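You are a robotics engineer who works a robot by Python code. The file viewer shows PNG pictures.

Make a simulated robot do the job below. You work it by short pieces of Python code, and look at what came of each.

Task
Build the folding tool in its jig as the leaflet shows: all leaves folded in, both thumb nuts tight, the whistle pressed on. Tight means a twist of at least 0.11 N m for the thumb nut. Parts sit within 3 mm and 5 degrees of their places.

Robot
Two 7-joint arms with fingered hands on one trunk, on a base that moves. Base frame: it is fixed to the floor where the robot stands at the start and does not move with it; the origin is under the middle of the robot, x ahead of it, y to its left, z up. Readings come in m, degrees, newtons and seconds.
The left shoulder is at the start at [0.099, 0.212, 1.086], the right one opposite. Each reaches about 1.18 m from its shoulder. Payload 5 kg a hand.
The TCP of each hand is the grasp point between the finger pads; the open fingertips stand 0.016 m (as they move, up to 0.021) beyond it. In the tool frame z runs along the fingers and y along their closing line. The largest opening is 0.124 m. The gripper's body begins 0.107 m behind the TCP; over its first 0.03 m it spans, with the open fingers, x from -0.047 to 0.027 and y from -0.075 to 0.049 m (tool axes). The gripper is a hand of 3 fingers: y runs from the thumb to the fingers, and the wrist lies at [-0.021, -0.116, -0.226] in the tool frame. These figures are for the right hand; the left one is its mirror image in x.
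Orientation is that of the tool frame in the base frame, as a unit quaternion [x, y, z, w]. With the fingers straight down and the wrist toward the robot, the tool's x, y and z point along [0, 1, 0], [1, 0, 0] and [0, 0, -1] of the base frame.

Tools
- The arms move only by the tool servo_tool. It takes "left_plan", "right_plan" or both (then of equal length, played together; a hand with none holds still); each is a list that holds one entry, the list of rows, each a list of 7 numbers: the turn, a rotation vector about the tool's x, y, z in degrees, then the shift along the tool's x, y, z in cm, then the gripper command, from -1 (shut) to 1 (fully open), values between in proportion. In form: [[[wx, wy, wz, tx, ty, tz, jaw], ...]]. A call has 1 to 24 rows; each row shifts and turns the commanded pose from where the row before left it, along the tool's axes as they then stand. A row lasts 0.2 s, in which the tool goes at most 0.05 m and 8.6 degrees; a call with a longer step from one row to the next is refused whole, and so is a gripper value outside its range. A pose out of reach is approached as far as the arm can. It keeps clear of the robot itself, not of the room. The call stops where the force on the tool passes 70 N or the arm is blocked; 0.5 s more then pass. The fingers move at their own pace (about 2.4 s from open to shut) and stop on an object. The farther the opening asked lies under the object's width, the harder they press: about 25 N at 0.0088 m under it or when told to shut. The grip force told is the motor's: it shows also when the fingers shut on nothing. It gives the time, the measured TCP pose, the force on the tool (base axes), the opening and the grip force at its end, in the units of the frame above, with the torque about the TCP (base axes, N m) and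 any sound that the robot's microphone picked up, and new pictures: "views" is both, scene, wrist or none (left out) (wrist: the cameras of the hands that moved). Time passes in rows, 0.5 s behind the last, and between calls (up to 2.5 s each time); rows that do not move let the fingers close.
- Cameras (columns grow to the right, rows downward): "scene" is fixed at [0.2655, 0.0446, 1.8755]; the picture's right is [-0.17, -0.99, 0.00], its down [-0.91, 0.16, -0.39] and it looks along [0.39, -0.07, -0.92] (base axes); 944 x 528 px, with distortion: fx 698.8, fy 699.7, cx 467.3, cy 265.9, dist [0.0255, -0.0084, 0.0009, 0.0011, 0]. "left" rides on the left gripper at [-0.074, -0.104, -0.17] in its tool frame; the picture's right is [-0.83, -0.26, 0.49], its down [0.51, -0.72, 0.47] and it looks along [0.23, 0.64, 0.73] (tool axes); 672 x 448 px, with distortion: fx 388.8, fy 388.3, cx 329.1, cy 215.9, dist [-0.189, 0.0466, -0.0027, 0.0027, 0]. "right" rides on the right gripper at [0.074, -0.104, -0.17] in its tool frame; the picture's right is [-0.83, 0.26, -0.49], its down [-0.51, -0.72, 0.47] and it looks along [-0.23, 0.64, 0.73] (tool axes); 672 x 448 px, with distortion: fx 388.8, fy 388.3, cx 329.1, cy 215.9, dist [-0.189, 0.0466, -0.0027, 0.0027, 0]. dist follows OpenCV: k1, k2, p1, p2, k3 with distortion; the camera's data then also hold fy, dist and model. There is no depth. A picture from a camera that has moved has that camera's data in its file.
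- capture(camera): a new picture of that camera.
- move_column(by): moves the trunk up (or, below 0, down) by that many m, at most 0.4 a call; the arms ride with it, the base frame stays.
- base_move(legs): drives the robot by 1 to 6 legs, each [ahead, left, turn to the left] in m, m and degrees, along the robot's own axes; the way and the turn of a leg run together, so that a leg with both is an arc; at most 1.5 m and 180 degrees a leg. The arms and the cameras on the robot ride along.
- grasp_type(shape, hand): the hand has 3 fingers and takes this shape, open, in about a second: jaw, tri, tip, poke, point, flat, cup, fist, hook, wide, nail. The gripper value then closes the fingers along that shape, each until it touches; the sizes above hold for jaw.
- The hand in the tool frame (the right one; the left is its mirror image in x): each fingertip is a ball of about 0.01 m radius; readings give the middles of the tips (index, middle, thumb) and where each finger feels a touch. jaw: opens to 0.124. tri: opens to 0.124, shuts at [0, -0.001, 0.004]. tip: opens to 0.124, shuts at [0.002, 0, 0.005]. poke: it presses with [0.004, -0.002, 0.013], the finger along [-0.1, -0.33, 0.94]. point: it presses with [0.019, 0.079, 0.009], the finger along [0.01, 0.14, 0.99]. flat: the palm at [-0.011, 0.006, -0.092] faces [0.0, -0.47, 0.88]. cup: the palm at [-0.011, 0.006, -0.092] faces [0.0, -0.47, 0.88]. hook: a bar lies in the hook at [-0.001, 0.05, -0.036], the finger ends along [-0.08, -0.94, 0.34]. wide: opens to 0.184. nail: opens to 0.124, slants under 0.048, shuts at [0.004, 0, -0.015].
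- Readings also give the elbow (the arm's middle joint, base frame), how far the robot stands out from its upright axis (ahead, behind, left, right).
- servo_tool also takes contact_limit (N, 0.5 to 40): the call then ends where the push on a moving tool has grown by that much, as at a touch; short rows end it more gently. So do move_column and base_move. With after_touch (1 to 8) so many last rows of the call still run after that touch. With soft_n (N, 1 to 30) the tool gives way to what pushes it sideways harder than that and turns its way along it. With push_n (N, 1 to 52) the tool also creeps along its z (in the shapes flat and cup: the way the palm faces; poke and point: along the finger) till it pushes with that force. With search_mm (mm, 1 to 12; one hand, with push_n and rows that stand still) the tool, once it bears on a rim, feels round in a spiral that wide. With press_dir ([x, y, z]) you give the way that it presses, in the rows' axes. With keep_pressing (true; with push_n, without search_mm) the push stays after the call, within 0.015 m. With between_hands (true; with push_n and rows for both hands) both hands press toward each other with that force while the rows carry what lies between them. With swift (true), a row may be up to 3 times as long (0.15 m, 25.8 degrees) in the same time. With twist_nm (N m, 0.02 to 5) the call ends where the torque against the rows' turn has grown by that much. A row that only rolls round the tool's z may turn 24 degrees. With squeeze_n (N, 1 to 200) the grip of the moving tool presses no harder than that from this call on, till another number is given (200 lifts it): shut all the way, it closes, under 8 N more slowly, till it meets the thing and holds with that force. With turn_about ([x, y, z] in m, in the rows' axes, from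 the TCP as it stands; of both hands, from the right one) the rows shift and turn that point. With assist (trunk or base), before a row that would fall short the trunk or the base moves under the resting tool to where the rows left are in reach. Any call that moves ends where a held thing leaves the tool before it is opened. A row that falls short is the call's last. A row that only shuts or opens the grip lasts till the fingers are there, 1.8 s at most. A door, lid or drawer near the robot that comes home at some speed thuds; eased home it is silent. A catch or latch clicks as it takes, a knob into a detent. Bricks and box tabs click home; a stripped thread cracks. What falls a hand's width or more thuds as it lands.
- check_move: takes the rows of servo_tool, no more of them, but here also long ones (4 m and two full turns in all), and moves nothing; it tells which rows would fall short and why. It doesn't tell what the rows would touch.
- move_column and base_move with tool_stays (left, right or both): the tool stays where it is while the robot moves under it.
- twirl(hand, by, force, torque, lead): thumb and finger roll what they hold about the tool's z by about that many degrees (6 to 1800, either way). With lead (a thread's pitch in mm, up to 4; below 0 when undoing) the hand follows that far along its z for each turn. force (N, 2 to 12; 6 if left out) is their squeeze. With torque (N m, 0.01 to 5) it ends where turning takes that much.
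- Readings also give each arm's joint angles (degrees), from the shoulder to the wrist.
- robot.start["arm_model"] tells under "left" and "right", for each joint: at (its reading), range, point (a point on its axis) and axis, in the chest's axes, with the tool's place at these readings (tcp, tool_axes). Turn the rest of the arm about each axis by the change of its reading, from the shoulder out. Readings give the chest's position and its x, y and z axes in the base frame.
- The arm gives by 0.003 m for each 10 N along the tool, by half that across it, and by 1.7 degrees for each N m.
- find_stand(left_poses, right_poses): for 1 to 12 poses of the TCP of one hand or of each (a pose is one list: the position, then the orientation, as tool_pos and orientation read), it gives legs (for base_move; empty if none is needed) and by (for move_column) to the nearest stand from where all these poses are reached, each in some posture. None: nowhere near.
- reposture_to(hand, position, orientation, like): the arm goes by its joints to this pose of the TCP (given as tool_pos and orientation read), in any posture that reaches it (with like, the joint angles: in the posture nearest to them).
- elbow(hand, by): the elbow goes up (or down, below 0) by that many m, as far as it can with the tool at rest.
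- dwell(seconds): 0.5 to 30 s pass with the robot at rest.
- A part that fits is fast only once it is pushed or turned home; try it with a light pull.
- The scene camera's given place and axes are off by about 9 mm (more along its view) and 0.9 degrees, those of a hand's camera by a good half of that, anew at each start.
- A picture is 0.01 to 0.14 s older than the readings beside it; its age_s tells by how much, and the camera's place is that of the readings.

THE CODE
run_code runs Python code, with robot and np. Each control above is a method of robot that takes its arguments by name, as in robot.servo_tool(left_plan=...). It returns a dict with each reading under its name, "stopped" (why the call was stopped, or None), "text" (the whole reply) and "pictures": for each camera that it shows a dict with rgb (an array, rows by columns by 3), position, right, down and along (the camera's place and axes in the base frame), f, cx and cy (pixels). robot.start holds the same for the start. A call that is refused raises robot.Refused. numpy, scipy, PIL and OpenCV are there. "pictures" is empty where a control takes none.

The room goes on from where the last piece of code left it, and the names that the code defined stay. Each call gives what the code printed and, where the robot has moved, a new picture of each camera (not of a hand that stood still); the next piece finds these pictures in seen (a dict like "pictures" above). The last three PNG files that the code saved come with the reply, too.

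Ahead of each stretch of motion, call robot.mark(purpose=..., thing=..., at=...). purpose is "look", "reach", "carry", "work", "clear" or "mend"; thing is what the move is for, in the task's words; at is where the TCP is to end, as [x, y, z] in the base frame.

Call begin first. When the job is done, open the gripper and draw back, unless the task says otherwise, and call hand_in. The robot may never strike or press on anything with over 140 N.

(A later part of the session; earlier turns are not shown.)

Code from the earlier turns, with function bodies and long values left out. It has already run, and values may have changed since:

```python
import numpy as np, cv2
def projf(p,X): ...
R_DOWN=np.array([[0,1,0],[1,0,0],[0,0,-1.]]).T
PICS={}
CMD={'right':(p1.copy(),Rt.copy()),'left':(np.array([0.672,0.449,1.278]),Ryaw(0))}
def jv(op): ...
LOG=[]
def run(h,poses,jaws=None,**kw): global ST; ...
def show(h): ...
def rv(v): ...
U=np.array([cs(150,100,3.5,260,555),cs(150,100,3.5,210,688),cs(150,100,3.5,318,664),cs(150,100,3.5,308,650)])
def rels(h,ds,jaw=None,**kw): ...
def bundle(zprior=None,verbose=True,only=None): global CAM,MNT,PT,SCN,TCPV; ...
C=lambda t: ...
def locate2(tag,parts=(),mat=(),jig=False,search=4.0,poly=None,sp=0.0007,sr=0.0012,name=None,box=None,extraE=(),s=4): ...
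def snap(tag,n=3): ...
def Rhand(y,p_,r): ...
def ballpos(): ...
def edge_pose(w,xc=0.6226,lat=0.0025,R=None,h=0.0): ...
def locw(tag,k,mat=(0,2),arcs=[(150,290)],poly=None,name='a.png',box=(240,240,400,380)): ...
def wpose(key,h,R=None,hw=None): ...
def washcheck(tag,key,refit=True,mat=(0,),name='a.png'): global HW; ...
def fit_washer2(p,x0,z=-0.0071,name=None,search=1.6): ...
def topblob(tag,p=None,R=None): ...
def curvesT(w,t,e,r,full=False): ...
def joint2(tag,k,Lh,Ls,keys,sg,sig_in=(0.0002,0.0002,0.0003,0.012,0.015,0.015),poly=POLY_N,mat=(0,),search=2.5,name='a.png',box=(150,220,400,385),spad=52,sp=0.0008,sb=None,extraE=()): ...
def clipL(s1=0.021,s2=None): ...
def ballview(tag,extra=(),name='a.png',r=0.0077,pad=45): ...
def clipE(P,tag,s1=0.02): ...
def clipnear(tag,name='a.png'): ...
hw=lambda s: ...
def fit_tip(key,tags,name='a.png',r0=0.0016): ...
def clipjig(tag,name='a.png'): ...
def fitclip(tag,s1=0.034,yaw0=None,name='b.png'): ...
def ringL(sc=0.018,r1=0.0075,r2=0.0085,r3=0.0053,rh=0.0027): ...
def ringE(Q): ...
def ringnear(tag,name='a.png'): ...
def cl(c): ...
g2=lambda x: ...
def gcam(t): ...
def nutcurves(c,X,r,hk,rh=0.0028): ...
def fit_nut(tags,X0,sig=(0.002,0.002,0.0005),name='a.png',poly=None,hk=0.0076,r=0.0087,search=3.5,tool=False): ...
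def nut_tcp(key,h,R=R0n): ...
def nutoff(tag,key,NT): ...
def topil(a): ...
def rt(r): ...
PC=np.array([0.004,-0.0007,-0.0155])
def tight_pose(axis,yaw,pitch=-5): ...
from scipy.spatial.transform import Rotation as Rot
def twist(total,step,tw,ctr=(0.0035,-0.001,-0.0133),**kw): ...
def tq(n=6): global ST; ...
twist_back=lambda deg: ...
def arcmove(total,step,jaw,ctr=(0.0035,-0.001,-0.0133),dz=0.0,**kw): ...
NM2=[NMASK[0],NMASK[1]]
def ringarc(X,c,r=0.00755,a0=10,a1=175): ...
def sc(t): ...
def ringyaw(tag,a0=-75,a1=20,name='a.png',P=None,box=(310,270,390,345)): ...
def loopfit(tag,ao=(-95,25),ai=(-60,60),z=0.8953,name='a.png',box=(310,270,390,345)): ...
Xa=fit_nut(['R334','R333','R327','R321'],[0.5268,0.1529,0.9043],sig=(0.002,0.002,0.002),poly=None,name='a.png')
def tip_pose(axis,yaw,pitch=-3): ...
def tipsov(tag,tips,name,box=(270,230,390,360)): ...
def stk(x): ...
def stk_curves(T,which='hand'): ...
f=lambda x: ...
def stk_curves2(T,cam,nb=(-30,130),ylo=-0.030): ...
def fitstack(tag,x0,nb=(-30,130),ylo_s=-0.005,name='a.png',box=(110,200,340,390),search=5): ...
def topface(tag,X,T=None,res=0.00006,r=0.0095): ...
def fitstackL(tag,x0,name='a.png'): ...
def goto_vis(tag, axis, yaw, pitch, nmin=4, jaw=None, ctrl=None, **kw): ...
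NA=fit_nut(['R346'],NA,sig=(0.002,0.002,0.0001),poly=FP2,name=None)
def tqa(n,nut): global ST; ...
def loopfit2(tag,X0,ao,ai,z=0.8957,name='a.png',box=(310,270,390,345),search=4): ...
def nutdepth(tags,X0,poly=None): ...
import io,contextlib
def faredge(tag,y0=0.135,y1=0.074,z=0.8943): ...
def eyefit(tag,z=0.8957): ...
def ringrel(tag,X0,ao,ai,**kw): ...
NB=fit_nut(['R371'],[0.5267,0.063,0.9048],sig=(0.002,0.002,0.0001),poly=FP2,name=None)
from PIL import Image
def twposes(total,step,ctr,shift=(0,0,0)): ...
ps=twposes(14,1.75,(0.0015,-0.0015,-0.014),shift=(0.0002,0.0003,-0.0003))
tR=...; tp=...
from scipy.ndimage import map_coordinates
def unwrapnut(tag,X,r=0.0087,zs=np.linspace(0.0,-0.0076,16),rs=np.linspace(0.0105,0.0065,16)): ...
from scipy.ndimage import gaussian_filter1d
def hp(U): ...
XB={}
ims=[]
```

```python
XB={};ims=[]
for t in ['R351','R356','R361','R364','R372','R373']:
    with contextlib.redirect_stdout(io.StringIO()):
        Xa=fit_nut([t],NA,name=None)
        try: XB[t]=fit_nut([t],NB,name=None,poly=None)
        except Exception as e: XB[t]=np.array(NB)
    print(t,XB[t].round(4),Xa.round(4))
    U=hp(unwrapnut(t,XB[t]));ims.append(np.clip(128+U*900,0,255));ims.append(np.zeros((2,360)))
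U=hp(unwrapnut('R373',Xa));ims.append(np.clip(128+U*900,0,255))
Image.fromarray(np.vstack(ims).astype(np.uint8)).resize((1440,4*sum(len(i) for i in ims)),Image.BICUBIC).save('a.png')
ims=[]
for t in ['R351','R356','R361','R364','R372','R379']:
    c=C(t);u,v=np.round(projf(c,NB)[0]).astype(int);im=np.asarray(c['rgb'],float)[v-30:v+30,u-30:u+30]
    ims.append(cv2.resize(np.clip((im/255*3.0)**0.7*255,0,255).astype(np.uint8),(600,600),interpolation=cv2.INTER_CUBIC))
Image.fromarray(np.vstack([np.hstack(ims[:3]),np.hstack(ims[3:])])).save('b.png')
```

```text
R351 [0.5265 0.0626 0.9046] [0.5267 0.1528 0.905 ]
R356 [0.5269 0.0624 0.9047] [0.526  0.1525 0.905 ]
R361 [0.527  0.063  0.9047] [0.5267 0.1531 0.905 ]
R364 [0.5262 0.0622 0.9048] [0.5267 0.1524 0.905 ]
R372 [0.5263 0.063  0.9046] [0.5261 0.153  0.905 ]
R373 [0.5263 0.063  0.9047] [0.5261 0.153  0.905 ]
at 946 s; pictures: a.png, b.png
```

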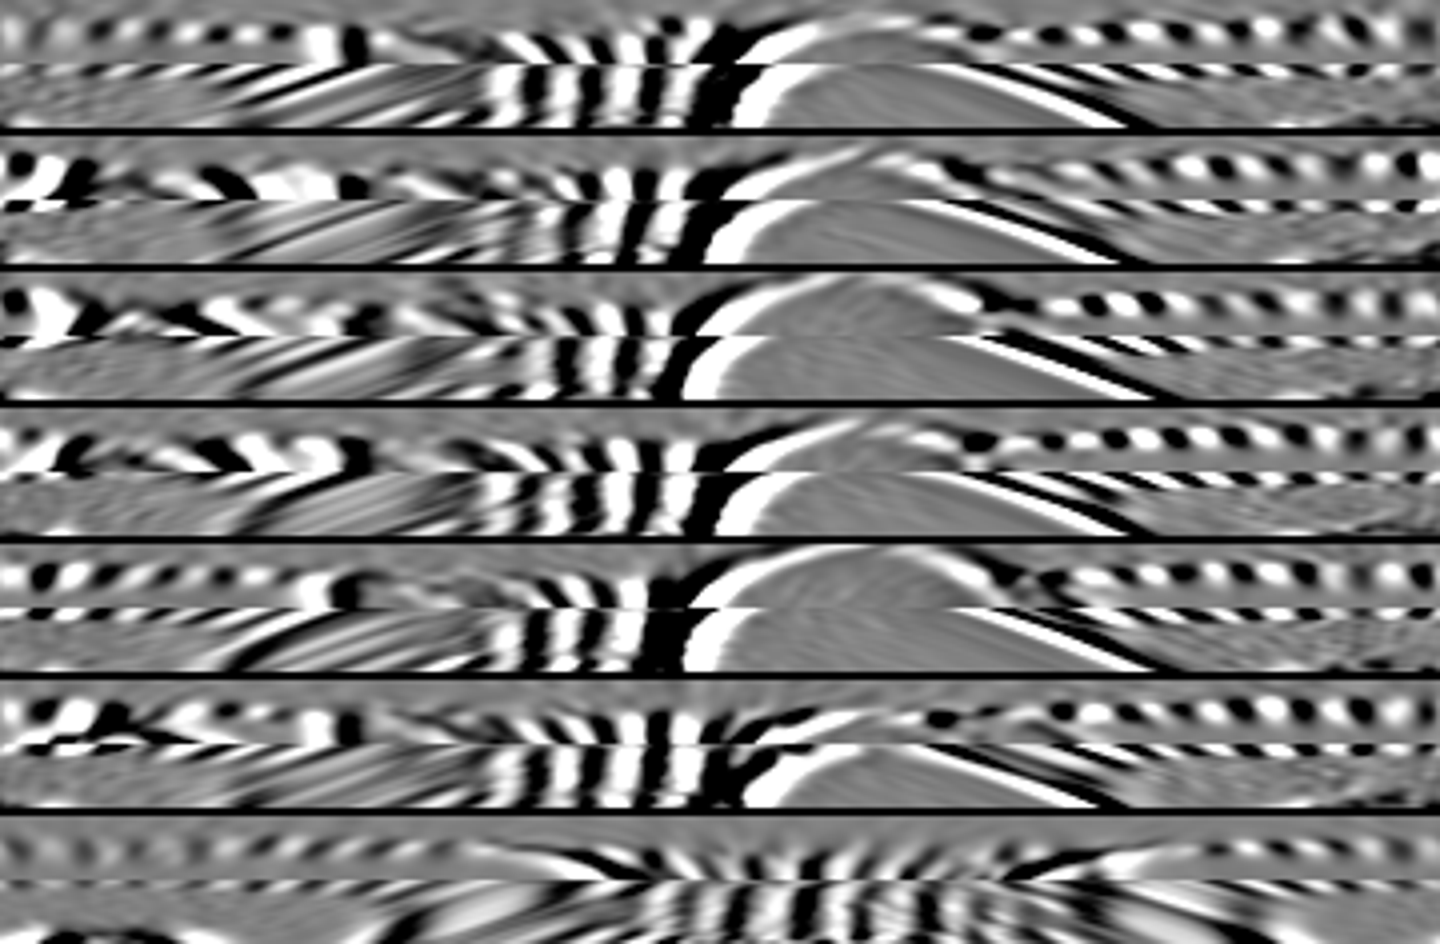

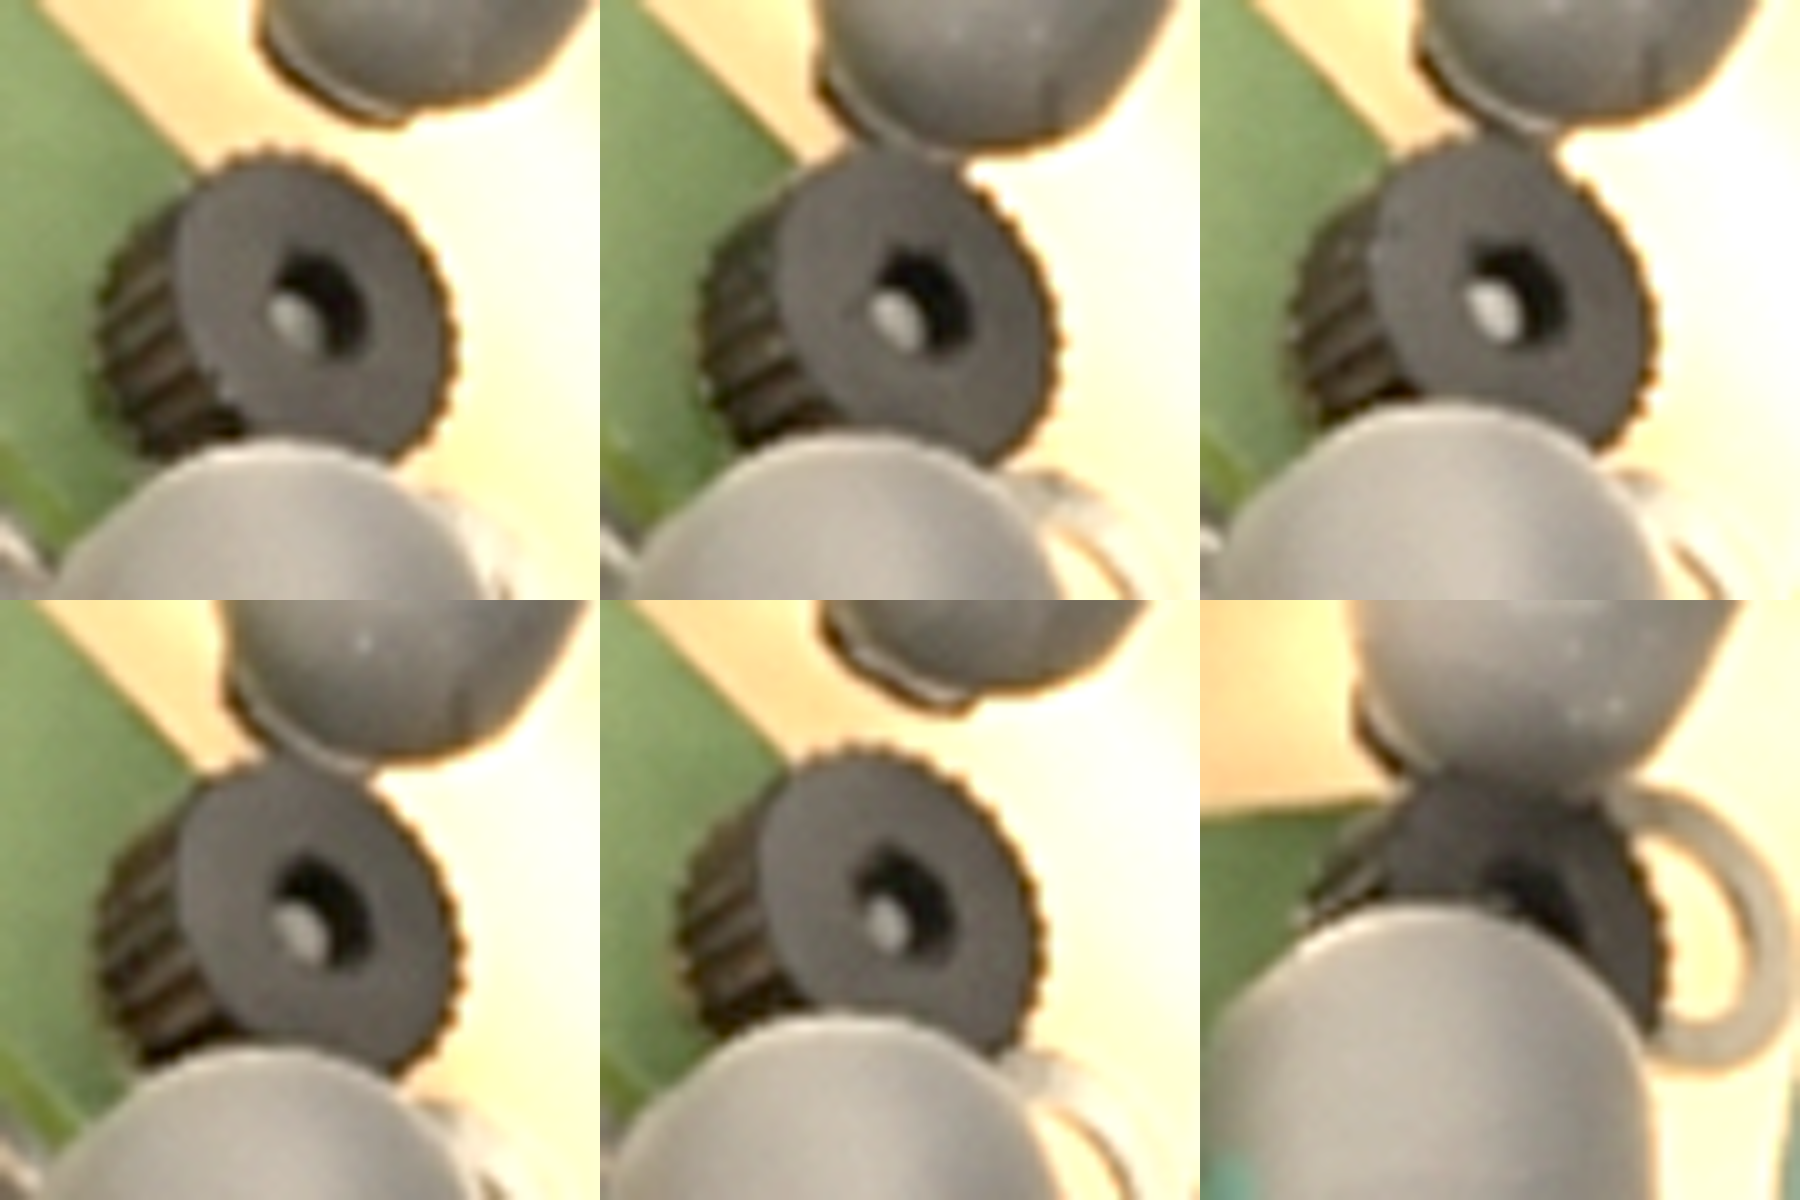

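```python
def phase(U,rows,a0,a1):
    a=np.arange(a0,a1);w=np.hanning(len(a));s=U[rows][:,a%360].mean(0);s=s-np.average(s,weights=w)
    z=(s*w*np.exp(-1j*24*np.radians(a))).sum()/w.sum();return np.round((-np.degrees(np.angle(z))/24)%15,1),np.round(abs(z),3)
for t in ['R333','R335','R344','R351','R352','R353','R354','R355','R356','R357','R359','R360','R361','R362','R363','R364','R365','R368','R370','R372','R373','R374','R375','R376','R377','R378','R379']:
    if t not in CAM: continue
    with contextlib.redirect_stdout(io.StringIO()):
        try:
            Xa=fit_nut([t],NA,name=None);X=Xa+[0.0,-0.0901,-0.0003]
        except Exception: X=np.array(NB)
    U=hp(unwrapnut(t,X));e=Rot.from_matrix(TCPV[t][1]@R_DOWN.T).as_euler('ZYX',degrees=True)
    print(t,'yaw',e[0].round(0),X.round(4),'rim',phase(U,slice(7,11),265,325),'side',phase(U,slice(20,29),115,160))
ims=[]
for t in ['R351','R352','R353','R355','R356','R361','R364','R370','R372','R373','R374','R375']:
    c=C(t);u,v=np.round(projf(c,NB)[0]).astype(int);im=np.asarray(c['rgb'],float)[v-24:v+24,u-24:u+24].mean(2)
    m=np.median(im[14:22,16:22]);ims.append(cv2.resize(np.clip(128+(im-m)*9,0,255).astype(np.uint8),(480,480),interpolation=cv2.INTER_CUBIC))
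Image.fromarray(np.vstack([np.hstack(ims[i:i+4]) for i in (0,4,8)])).save('b.png')
```

```text
R333 yaw 0.0 [0.5267 0.0627 0.9046] rim (np.float64(3.8), np.float64(0.056)) side (np.float64(11.8), np.float64(0.077))
R335 yaw 8.0 [0.5266 0.0626 0.9046] rim (np.float64(4.3), np.float64(0.037)) side (np.float64(10.9), np.float64(0.062))
R344 yaw 10.0 [0.5262 0.0626 0.9044] rim (np.float64(2.3), np.float64(0.033)) side (np.float64(12.0), np.float64(0.013))
R351 yaw 20.0 [0.5267 0.0627 0.9047] rim (np.float64(0.0), np.float64(0.062)) side (np.float64(6.4), np.float64(0.079))
R352 yaw 20.0 [0.5266 0.0628 0.9047] rim (np.float64(0.9), np.float64(0.057)) side (np.float64(5.1), np.float64(0.091))
R353 yaw 20.0 [0.5267 0.0628 0.9046] rim (np.float64(0.8), np.float64(0.066)) side (np.float64(6.4), np.float64(0.11))
R354 yaw 20.0 [0.5258 0.0622 0.9047] rim (np.float64(0.9), np.float64(0.064)) side (np.float64(14.8), np.float64(0.137))
R355 yaw 20.0 [0.5261 0.0624 0.9046] rim (np.float64(3.3), np.float64(0.09)) side (np.float64(13.9), np.float64(0.049))
R356 yaw 20.0 [0.526  0.0624 0.9047] rim (np.float64(3.3), np.float64(0.065)) side (np.float64(13.1), np.float64(0.049))
R357 yaw 20.0 [0.5261 0.0626 0.9044] rim (np.float64(1.1), np.float64(0.075)) side (np.float64(14.6), np.float64(0.086))
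R359 yaw -2.0 [0.5268 0.063  0.9046] rim (np.float64(6.8), np.float64(0.07)) side (np.float64(4.2), np.float64(0.14))
R360 yaw -26.0 [0.5268 0.063  0.9048] rim (np.float64(11.2), np.float64(0.084)) side (np.float64(1.8), np.float64(0.004))
R361 yaw 21.0 [0.5267 0.063  0.9047] rim (np.float64(12.4), np.float64(0.084)) side (np.float64(13.2), np.float64(0.064))
R362 yaw 21.0 [0.5266 0.063  0.9047] rim (np.float64(11.3), np.float64(0.079)) side (np.float64(13.0), np.float64(0.088))
R363 yaw -22.0 [0.5267 0.0622 0.9049] rim (np.float64(1.1), np.float64(0.07)) side (np.float64(6.5), np.float64(0.035))
R364 yaw 21.0 [0.5267 0.0623 0.9047] rim (np.float64(14.3), np.float64(0.079)) side (np.float64(4.7), np.float64(0.072))
R365 yaw 0.0 [0.5265 0.0624 0.9047] rim (np.float64(12.9), np.float64(0.033)) side (np.float64(3.6), np.float64(0.113))
R368 yaw 0.0 [0.526  0.0627 0.9047] rim (np.float64(6.8), np.float64(0.033)) side (np.float64(0.1), np.float64(0.06))
R370 yaw 0.0 [0.526  0.0631 0.9045] rim (np.float64(7.6), np.float64(0.032)) side (np.float64(0.7), np.float64(0.071))
R372 yaw 20.0 [0.5261 0.0629 0.9047] rim (np.float64(4.6), np.float64(0.056)) side (np.float64(4.3), np.float64(0.079))
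R373 yaw 20.0 [0.5261 0.0629 0.9047] rim (np.float64(4.8), np.float64(0.062)) side (np.float64(4.7), np.float64(0.078))
R374 yaw 20.0 [0.5262 0.0628 0.9047] rim (np.float64(3.1), np.float64(0.071)) side (np.float64(6.4), np.float64(0.09))
R375 yaw 20.0 [0.5268 0.0631 0.9045] rim (np.float64(2.2), np.float64(0.087)) side (np.float64(6.9), np.float64(0.083))
R376 yaw -4.0 [0.5267 0.0622 0.9044] rim (np.float64(14.3), np.float64(0.072)) side (np.float64(11.9), np.float64(0.001))
R377 yaw -4.0 [0.5276 0.0624 0.9048] rim (np.float64(0.5), np.float64(0.061)) side (np.float64(8.2), np.float64(0.038))
R378 yaw -22.0 [0.5265 0.0619 0.905 ] rim (np.float64(12.0), np.float64(0.035)) side (np.float64(12.8), np.float64(0.0))
R379 yaw -36.0 [0.5259 0.0619 0.905 ] rim (np.float64(14.7), np.float64(0.048)) side (np.float64(8.2), np.float64(0.0))
at 946 s; pictures: b.png
```

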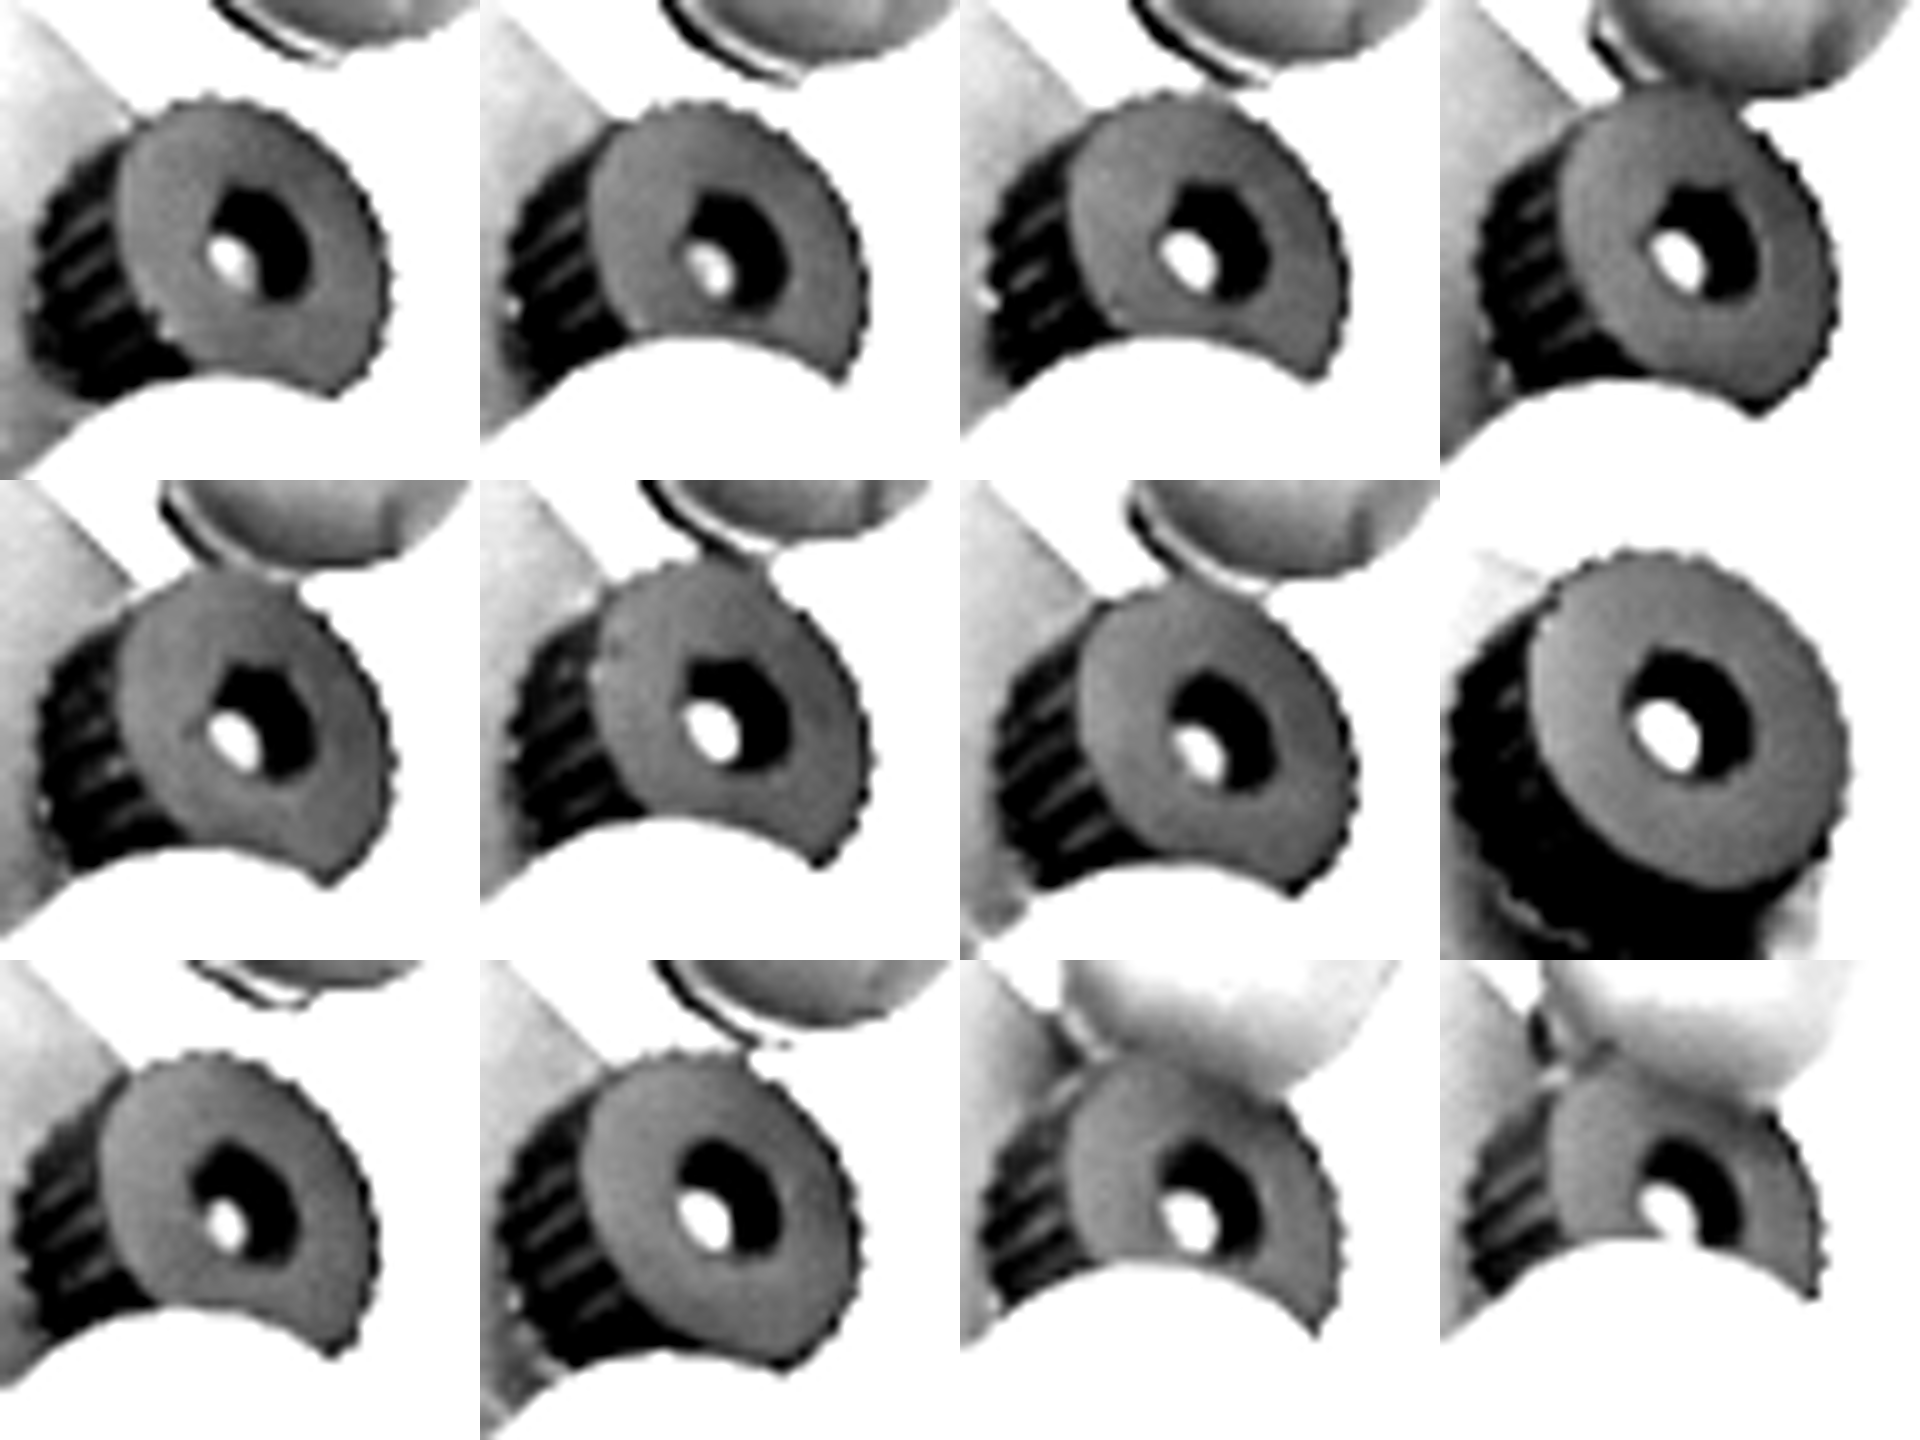

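```python
robot.mark(purpose='reach',thing='thumb nut',at=[0.5293,0.0595,0.8902])
rels('right',[(0,0,0)]*3,jaw=jv(0.0195))
snap('R380')
tp,tR,_=locate2('R380',mat=(0,),jig=True,poly=NM2)
print(tp+tR@PC); show('right')
Xa=fit_nut(['R380'],NA,name=None);print(Xa)
```

```text
edge rms px 0.15 med 0.11 n 163 used 160
R380 tcp [0.5272 0.06   0.891 ] d [ 0.32 -0.17  0.24  0.02 -0.07 -0.02]
[0.5282 0.0643 0.9064]
t 948.4 right [0.5269 0.0602 0.8908] -cmd mm [ 0.4 -0.9 -0.3] ypr [-36.19  -3.84  -0.28] F [-0.3, 0.2, 0.4] T [0.0, 0.02, 0.04] open 0.0193 grip 0.0
   q [126.4, 30.4, -103.9, 123.6, 55.6, -104.6, 128.3] elbow [0.3972, -0.3076, 1.2006] tips [[0.005, 0.0207, -0.0145], [-0.014, -0.0033, -0.0582], [0.003, -0.0201, -0.0158]]
    ['left_mean force: [-0.18, 0.09, -0.08]', 'right_mean force: [0.3, 0.55, 0.08]', "right joints allow a turn about the tool's z of: [50.0, -290.0]"]
edge rms px 0.27 med 0.21 n 60 used 54
[0.5263 0.1523 0.905 ]
at 948 s; pictures: scene, right
```

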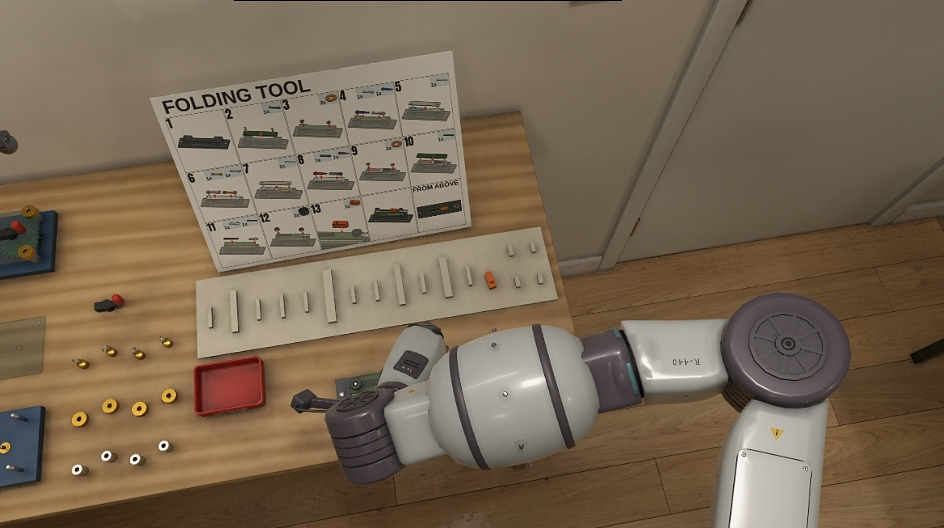

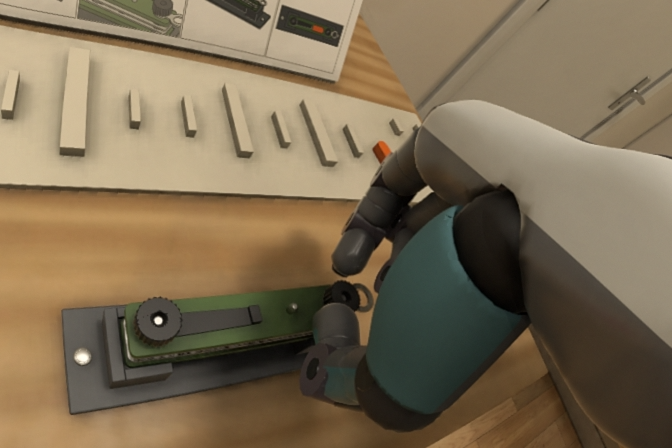

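```python
def rewind(tag,axis,yaw,pitch=-4,n=7,jaw=None):
    tp,tR=TCPV[tag];p0,R0_=CMD['right'];c0=p0+R0_@PC;d=np.array(axis)-(tp+tR@PC);R1=Rhand(yaw,pitch,0)
    w=Rot.from_matrix(R1@R0_.T).as_rotvec();ps=[]
    for i in range(n+1):
        Ri=rv(w*i/n)@R0_;ps.append((c0+d*min(1,1.6*i/n)-Ri@PC,Ri))
    return run('right',ps,jaw)
rewind('R380',(0.5262,0.0625,0.9068),20,jaw=jv(0.0195))
snap('R381')
tp,tR,_=locate2('R381',mat=(0,),jig=True,poly=NM2)
print(tp+tR@PC); show('right')
def knurl(t):
    with contextlib.redirect_stdout(io.StringIO()):
        Xa=fit_nut([t],NA,name=None);Xb=fit_nut([t],NB,name=None)
    for X in (Xa+[0.0,-0.0901,-0.0003],Xb):
        U=hp(unwrapnut(t,X));print(t,X.round(4),'rim',[float(v) for v in phase(U,slice(7,11),265,325)],'side',[float(v) for v in phase(U,slice(20,29),115,160)])
knurl('R373');knurl('R381')
ims=[]
for t in ['R373','R381']:
    c=C(t);u,v=np.round(projf(c,NB)[0]).astype(int);im=np.asarray(c['rgb'],float)[v-24:v+24,u-24:u+24].mean(2)
    m=np.median(im[14:22,16:22]);ims.append(cv2.resize(np.clip(128+(im-m)*5,0,255).astype(np.uint8),(720,720),interpolation=cv2.INTER_CUBIC))
Image.fromarray(np.hstack(ims)).save('b.png')
ringrel('R381',[0.527,0.045],(-40,35),(-80,30))
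```

```text
edge rms px 0.12 med 0.07 n 155 used 153
R381 tcp [0.5286 0.0589 0.8908] d [ 0.96  0.12  0.01  0.11  0.06 -0.13]
[0.5255 0.0621 0.9062]
t 950.3 right [0.5276 0.0588 0.8908] -cmd mm [-0.9 -1.6 -0.6] ypr [20.05 -4.23 -0.25] F [-0.4, -0.3, 0.4] T [-0.01, 0.0, 0.02] open 0.0192 grip 0.0
   q [131.5, 46.5, -110.0, 129.5, 45.3, -61.5, 78.1] elbow [0.3193, -0.4232, 1.2178] tips [[0.005, 0.0207, -0.0145], [-0.0131, -0.0039, -0.0575], [0.003, -0.0201, -0.0158]]
    ["right joints allow a turn about the tool's z of: [100.0, -40.0]"]
R373 [0.5261 0.0629 0.9047] rim [4.8, 0.062] side [4.7, 0.078]
R373 [0.5263 0.063  0.9047] rim [3.6, 0.062] side [5.6, 0.078]
R381 [0.5263 0.0624 0.9045] rim [4.7, 0.056] side [3.8, 0.068]
R381 [0.5265 0.0626 0.9046] rim [2.6, 0.064] side [6.0, 0.066]
R381 loop offset 10.07 ring vs scale deg 2.0 scale vs world -0.14
at 951 s; pictures: scene, right, b.png
```

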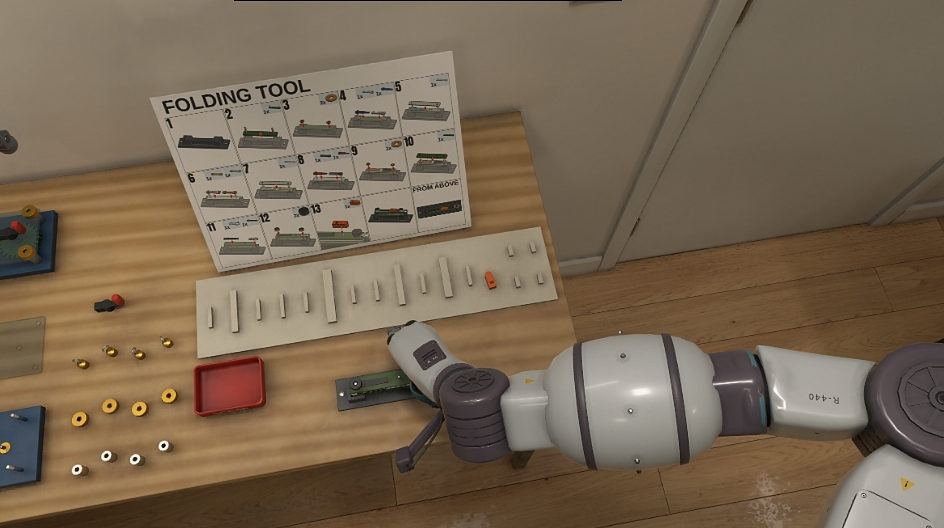

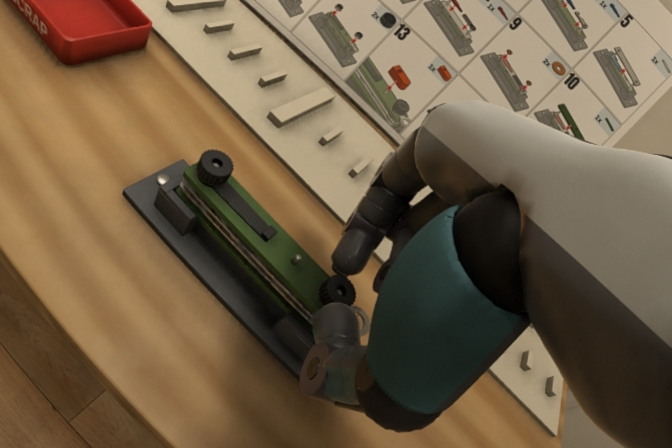

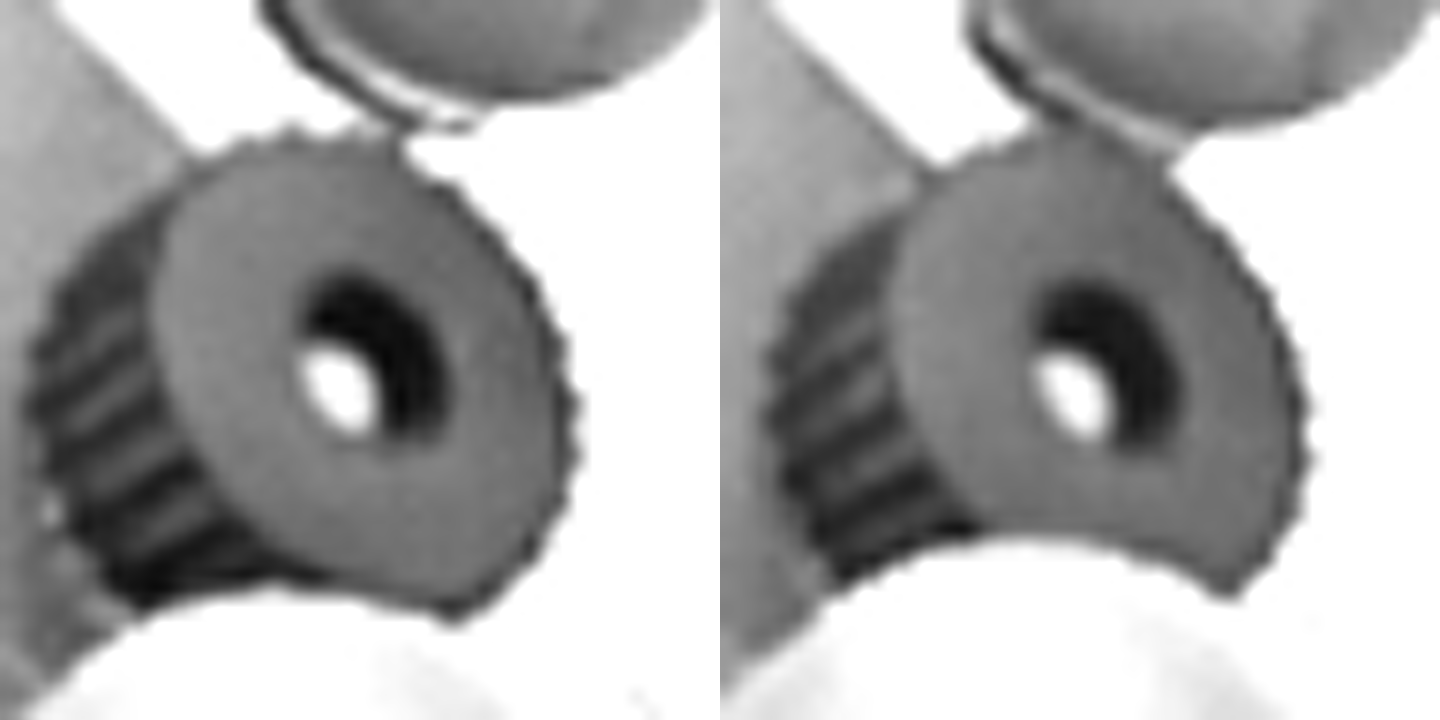

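```python
for t in ['R346','R347','R348','R349','R350','R354','R355','R356','R357','R358','R359','R360','R362','R363','R374','R375','R376','R377','R378','R379']:
    if t not in PICS: continue
    tips=PICS[t]['tips'];tp,tR=TCPV[t] if t in TCPV else (PICS[t]['tp'],PICS[t]['tR'])
    e=Rot.from_matrix(tR@R_DOWN.T).as_euler('ZYX',degrees=True)
    print(t,t in TCPV,'yaw %.0f'%e[0],'gap %.1f'%((tips[0,1]-tips[2,1])*1000),'idx',(tips[0]*1000).round(1),'th',(tips[2]*1000).round(1),'z idx %.4f th %.4f'%((tp+tR@tips[0])[2],(tp+tR@tips[2])[2]),'pc',(tp+tR@PC).round(4))
def knurlA(t):
    with contextlib.redirect_stdout(io.StringIO()): Xa=fit_nut([t],NA,name=None)
    U=hp(unwrapnut(t,Xa));d=C(t)['position']-Xa;a=int(np.degrees(np.arctan2(d[1],d[0])))%360
    print(t,Xa.round(4),'rim',[float(v) for v in phase(U,slice(7,11),a+130,a+230)],'side',[float(v) for v in phase(U,slice(20,29),a-45,a+45)])
for t in ['R333','R335','R341','R344','R351','R353','R364','R373','R381']:
    try: knurlA(t)
    except Exception as ex: print(t,ex)
# the log of the last calls
for i,l in enumerate(LOG[-62:]):
    e=Rot.from_matrix(l[2][1]@R_DOWN.T).as_euler('ZYX',degrees=True);ec=Rot.from_matrix(l[1][1]@R_DOWN.T).as_euler('ZYX',degrees=True)
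    print(i,(l[2][0]+l[2][1]@PC).round(4),e[0].round(1),ec[0].round(1),l[3])
```

```text
R346 True yaw 20 gap 38.7 idx [  4.9  18.6 -13.3] th [  2.9 -20.1 -16.9] z idx 0.9044 th 0.9051 pc [0.5257 0.1527 0.9051]
R347 True yaw 20 gap 31.1 idx [  5.5  13.8 -15.2] th [  2.6 -17.3 -17.3] z idx 0.9056 th 0.9054 pc [0.5259 0.1524 0.9048]
R348 False yaw -2 gap 30.0 idx [  5.5  13.8 -15.2] th [  0.6 -16.2 -17.7] z idx 0.9063 th 0.9066 pc [0.5269 0.1532 0.9055]
R349 False yaw -19 gap 30.8 idx [  5.5  13.8 -15.2] th [  3.  -17.  -17.3] z idx 0.9069 th 0.9068 pc [0.5279 0.153  0.9062]
R350 True yaw -19 gap 44.6 idx [  3.7  21.7 -14. ] th [  1.9 -22.9 -16.3] z idx 0.9051 th 0.9041 pc [0.5275 0.1526 0.905 ]
R354 True yaw 20 gap 24.2 idx [  6.8  10.4 -13.9] th [  2.6 -13.8 -17. ] z idx 0.9037 th 0.9052 pc [0.5262 0.062  0.9046]
R355 True yaw 20 gap 40.9 idx [  5.1  19.8 -14.2] th [  3.  -21.1 -16.2] z idx 0.9044 th 0.9037 pc [0.5258 0.0622 0.9044]
R356 True yaw 20 gap 40.9 idx [  5.1  19.8 -14.2] th [  3.  -21.1 -16.2] z idx 0.9057 th 0.9050 pc [0.5258 0.0623 0.9057]
R357 True yaw 20 gap 30.9 idx [  4.8  14.1 -14.3] th [  3.2 -16.8 -16.9] z idx 0.9063 th 0.9068 pc [0.5266 0.0626 0.9064]
R358 False yaw 20 gap 30.9 idx [  4.8  14.1 -14.3] th [  3.2 -16.8 -16.9] z idx 0.9081 th 0.9086 pc [0.5254 0.0626 0.9083]
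R359 True yaw -2 gap 29.5 idx [  6.5  12.7 -14.5] th [  3.2 -16.8 -16.9] z idx 0.9066 th 0.9068 pc [0.5272 0.0622 0.9066]
R360 True yaw -26 gap 29.9 idx [  6.5  12.7 -14.5] th [  3.4 -17.2 -16.9] z idx 0.9067 th 0.9072 pc [0.5267 0.0623 0.9069]
R362 True yaw 21 gap 31.5 idx [  6.3  14.2 -14.9] th [  3.2 -17.3 -16.8] z idx 0.9071 th 0.9068 pc [0.5268 0.0628 0.9067]
R363 True yaw -22 gap 30.8 idx [  5.1  13.7 -13.3] th [  1.8 -17.1 -17.5] z idx 0.9058 th 0.9077 pc [0.5264 0.0623 0.9069]
R374 True yaw 20 gap 31.9 idx [  5.3  13.5 -14.6] th [  3.9 -18.4 -16.8] z idx 0.9055 th 0.9055 pc [0.5263 0.0639 0.9054]
R375 True yaw 20 gap 32.2 idx [  6.6  13.6 -13.5] th [  1.9 -18.6 -16.7] z idx 0.9045 th 0.9055 pc [0.5267 0.0636 0.9055]
R376 True yaw -4 gap 29.5 idx [  5.5  13.5 -13.7] th [  3.8 -16.  -17.1] z idx 0.9055 th 0.9067 pc [0.5268 0.0651 0.9062]
R377 True yaw -4 gap 29.5 idx [  5.5  13.5 -13.7] th [  3.8 -16.  -17.1] z idx 0.9060 th 0.9072 pc [0.5265 0.0638 0.9067]
R378 True yaw -22 gap 30.6 idx [  5.5  13.5 -13.7] th [  4.2 -17.1 -15.6] z idx 0.9052 th 0.9049 pc [0.5274 0.0649 0.906 ]
R379 True yaw -36 gap 29.6 idx [  5.4  12.9 -15.2] th [  5.  -16.7 -16.3] z idx 0.9070 th 0.9060 pc [0.528  0.0639 0.9063]
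R333 [0.5267 0.1528 0.9049] rim [10.7, 0.048] side [11.9, 0.058]
R335 [0.5266 0.1527 0.9049] rim [11.5, 0.038] side [11.6, 0.05]
R341 [0.5261 0.1526 0.9051] rim [9.6, 0.063] side [14.7, 0.033]
R344 [0.5262 0.1527 0.9047] rim [12.6, 0.03] side [12.1, 0.039]
R351 [0.5267 0.1528 0.905 ] rim [10.2, 0.032] side [10.5, 0.056]
R353 [0.5267 0.1529 0.9049] rim [10.1, 0.034] side [10.8, 0.056]
R364 [0.5267 0.1524 0.905 ] rim [10.3, 0.036] side [11.3, 0.052]
R373 [0.5261 0.153  0.905 ] rim [12.1, 0.026] side [13.0, 0.06]
R381 [0.5263 0.1525 0.9048] rim [12.1, 0.025] side [13.0, 0.059]
0 [0.5265 0.1513 0.9077] 23.8 24.0 None
1 [0.5255 0.1492 0.9067] -24.3 -24.0 None
2 [0.5262 0.1468 0.9071] -24.3 -24.0 None
3 [ 0.4767 -0.1562  0.8798] 27.3 28.0 None
4 [ 0.4767 -0.1603  0.8656] 27.7 27.3 None
5 [ 0.4783 -0.1614  0.8614] 27.7 27.3 stopped in row 7 (right hand): the force on the tool changed by as much as was asked; the commanded pose now lies on the row's line, as far along as the tool got
6 [ 0.4784 -0.1613  0.8615] 27.7 27.3 None
7 [ 0.4786 -0.1609  0.8702] 27.7 27.3 None
8 [0.5257 0.0612 0.9226] 0.3 0.0 None
9 [0.5247 0.0637 0.9153] 0.3 0.0 None
10 [0.5252 0.0621 0.9124] 0.3 0.0 stopped in row 7 (right hand): the force on the tool changed by as much as was asked; the commanded pose now lies on the row's line, as far along as the tool got
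11 [0.5252 0.0621 0.9122] 0.3 0.0 None
12 [0.5243 0.0625 0.9448] 0.2 -0.0 None
13 [0.5242 0.0644 0.9245] 7.9 8.0 None
14 [0.5237 0.0661 0.9248] 8.0 8.0 None
15 [0.5248 0.0673 0.932 ] 8.0 8.0 None
16 [0.5246 0.0674 0.9326] 8.0 8.0 stopped in row 2 (right hand): the force on the tool changed by as much as was asked; the commanded pose now lies on the row's line, as far along as the tool got
17 [0.53   0.0662 0.9557] 8.0 8.0 None
18 [0.5222 0.1076 0.9011] 0.3 0.0 None
19 [0.5149 0.1116 0.8964] 0.3 0.0 None
20 [0.5131 0.1118 0.8956] 0.3 0.0 None
21 [0.5264 0.1532 0.946 ] 10.0 10.0 None
22 [0.526  0.1549 0.9087] 20.1 20.0 None
23 [0.5246 0.1521 0.9061] 20.0 20.0 None
24 [0.5248 0.1518 0.906 ] 19.9 20.0 None
25 [0.5269 0.1532 0.9055] -1.9 -2.0 None
26 [0.5279 0.153  0.9062] -18.5 -24.0 stopped in row 9 (right hand): the torque grew by the amount asked; the commanded pose is now the measured one
27 [0.528  0.1531 0.9061] -18.8 -18.5 None
28 [0.5242 0.0625 0.9091] 20.2 20.0 None
29 [0.5261 0.0634 0.907 ] 20.1 20.0 None
30 [0.5267 0.0629 0.9066] 20.1 20.0 None
31 [0.5261 0.0628 0.9051] 20.1 20.0 None
32 [0.5257 0.0629 0.9049] 20.1 20.0 None
33 [0.5255 0.062  0.9051] 20.1 20.0 None
34 [0.5279 0.0624 0.9067] 20.1 20.0 None
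35 [0.5278 0.0624 0.9069] 19.9 20.0 None
36 [0.5254 0.0626 0.9083] 19.9 20.0 None
37 [0.5266 0.0626 0.9083] -2.0 -2.0 None
38 [0.5274 0.0628 0.9064] -26.1 -26.0 None
39 [0.5275 0.0628 0.9054] -26.1 -26.0 None
40 [0.5266 0.063  0.9056] 20.9 21.0 None
41 [0.5272 0.0628 0.9071] 20.8 21.0 None
42 [0.5272 0.0629 0.9073] 20.8 21.0 None
43 [0.5259 0.0618 0.906 ] -21.7 -22.0 None
44 [0.526  0.0615 0.9059] -21.9 -22.0 None
45 [0.5259 0.0616 0.9061] 20.8 21.0 None
46 [0.5275 0.0445 0.8957] 0.1 -0.0 None
47 [0.5313 0.0452 0.8965] 0.1 -0.0 None
48 [0.5318 0.045  0.8965] 0.1 -0.0 None
49 [0.535  0.0454 0.9007] 0.2 -0.0 None
50 [0.5363 0.0461 0.9009] 0.2 -0.0 None
51 [0.5367 0.0461 0.9005] 0.2 -0.0 None
52 [0.5281 0.0643 0.9051] 19.6 20.0 None
53 [0.5261 0.062  0.9064] 20.2 20.0 None
54 [0.5269 0.0645 0.9061] 20.1 20.0 None
55 [0.5272 0.0642 0.9063] 20.2 20.0 None
56 [0.527  0.0662 0.9066] -4.1 -4.0 None
57 [0.5272 0.0641 0.9074] -4.1 -4.0 None
58 [0.5278 0.066  0.9066] -21.7 -22.0 None
59 [0.5276 0.0646 0.906 ] -36.1 -36.0 None
60 [0.5279 0.0645 0.9062] -36.2 -36.0 None
61 [0.5245 0.062  0.9062] 20.1 20.0 None
at 951 s; pictures: none, as the robot has not moved
```

```python
robot.mark(purpose='work',thing='thumb nut',at=[0.5298,0.0595,0.8912])
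d=np.array([0.0014,0.0002,0.0003])
rels('right',[d*0.5,d,d,d],jaw=[jv(0.0195),jv(0.0195),-1,-1],squeeze_n=7)
show('right')
snap('R382')
tp,tR,_=locate2('R382',mat=(0,),jig=True,poly=NM2)
print(tp+tR@PC,fit_nut(['R382'],NA,name=None))
```

```text
t 952.3 right [0.53   0.0577 0.8921] -cmd mm [ 0.1 -2.9  0.4] ypr [19.73 -4.1  -0.06] F [-0.4, -0.8, 0.3] T [0.0, -0.01, 0.0] open 0.0116 grip 7.1
   q [131.4, 46.6, -109.9, 129.4, 45.3, -61.3, 78.1] elbow [0.3181, -0.4255, 1.2173] tips [[0.0045, 0.0144, -0.0145], [-0.0132, -0.0049, -0.0655], [0.0021, -0.0169, -0.0155]]
    ['left_mean force: [0.0, 0.14, -0.02]', 'right_mean force: [0.07, -0.35, 0.35]', 'right_touch: [[0.0047, 0.0084, -0.0116], -, [0.0038, -0.0096, -0.0142]]', "right joints allow a turn about the tool's z of: [100.0, -40.0]"]
edge rms px 0.15 med 0.10 n 157 used 157
R382 tcp [0.5291 0.0587 0.8916] d [-0.87  0.95 -0.54  0.01  0.01  0.04]
edge rms px 0.17 med 0.10 n 60 used 55
[0.5261 0.0618 0.907 ] [0.5264 0.1527 0.9049]
at 952 s; pictures: scene, right
```

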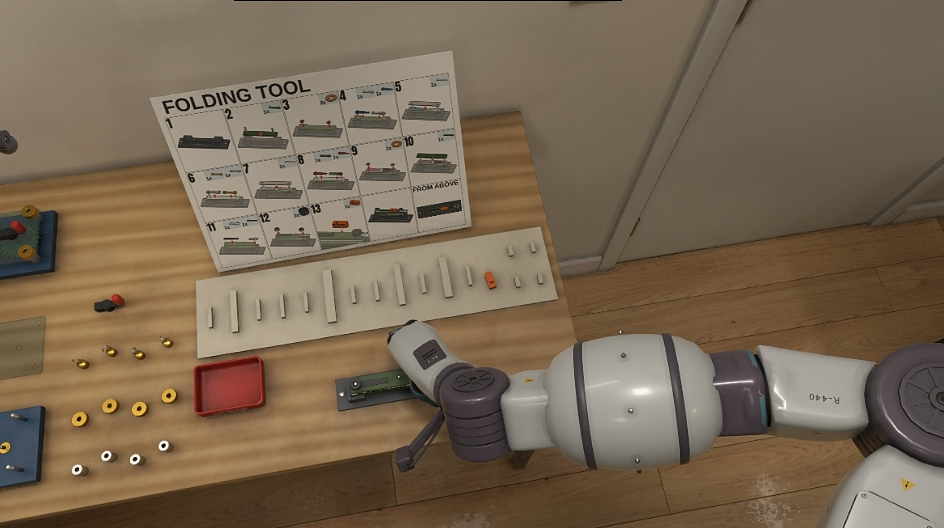

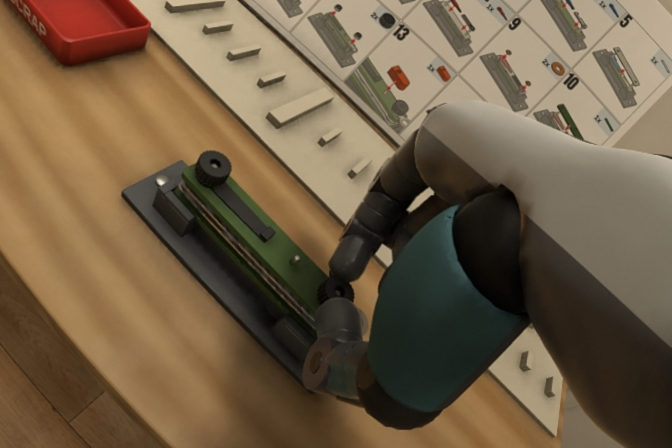

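```python
d=np.array([0.0,0.0,-0.0008])
rels('right',[d*0.5,d,d,d,d],jaw=-1,squeeze_n=24)
show('right')
snap('R383')
tp,tR,_=locate2('R383',mat=(0,),jig=True,poly=NM2,name='a.png')
print(tp+tR@PC,fit_nut(['R383'],NA,name=None))
```

```text
t 953.4 right [0.5299 0.0582 0.8918] -cmd mm [ 0.  -2.4  0.9] ypr [19.72 -4.2   0.01] F [1.3, -1.1, 3.9] T [0.04, -0.04, -0.04] open 0.01 grip 24.0
   q [131.4, 46.6, -109.8, 129.3, 45.3, -61.2, 78.0] elbow [0.3175, -0.4248, 1.2188] tips [[0.0052, 0.013, -0.0144], [-0.0132, -0.0038, -0.0707], [0.0032, -0.017, -0.0175]]
    ['left_mean force: [0.07, 0.28, -0.01]', 'right_mean force: [-0.49, -0.5, 3.3]', 'right_touch: [[0.0062, 0.0081, -0.0104], -, [0.0037, -0.0095, -0.0097]]', "right joints allow a turn about the tool's z of: [100.0, -40.0]"]
edge rms px 0.14 med 0.09 n 157 used 156
R383 tcp [0.5299 0.0585 0.8915] d [ 0.01  0.32 -0.28  0.02  0.01  0.03]
edge rms px 0.17 med 0.13 n 60 used 54
[0.5268 0.0617 0.9069] [0.5262 0.1529 0.9049]
at 954 s; pictures: scene, a.png
```

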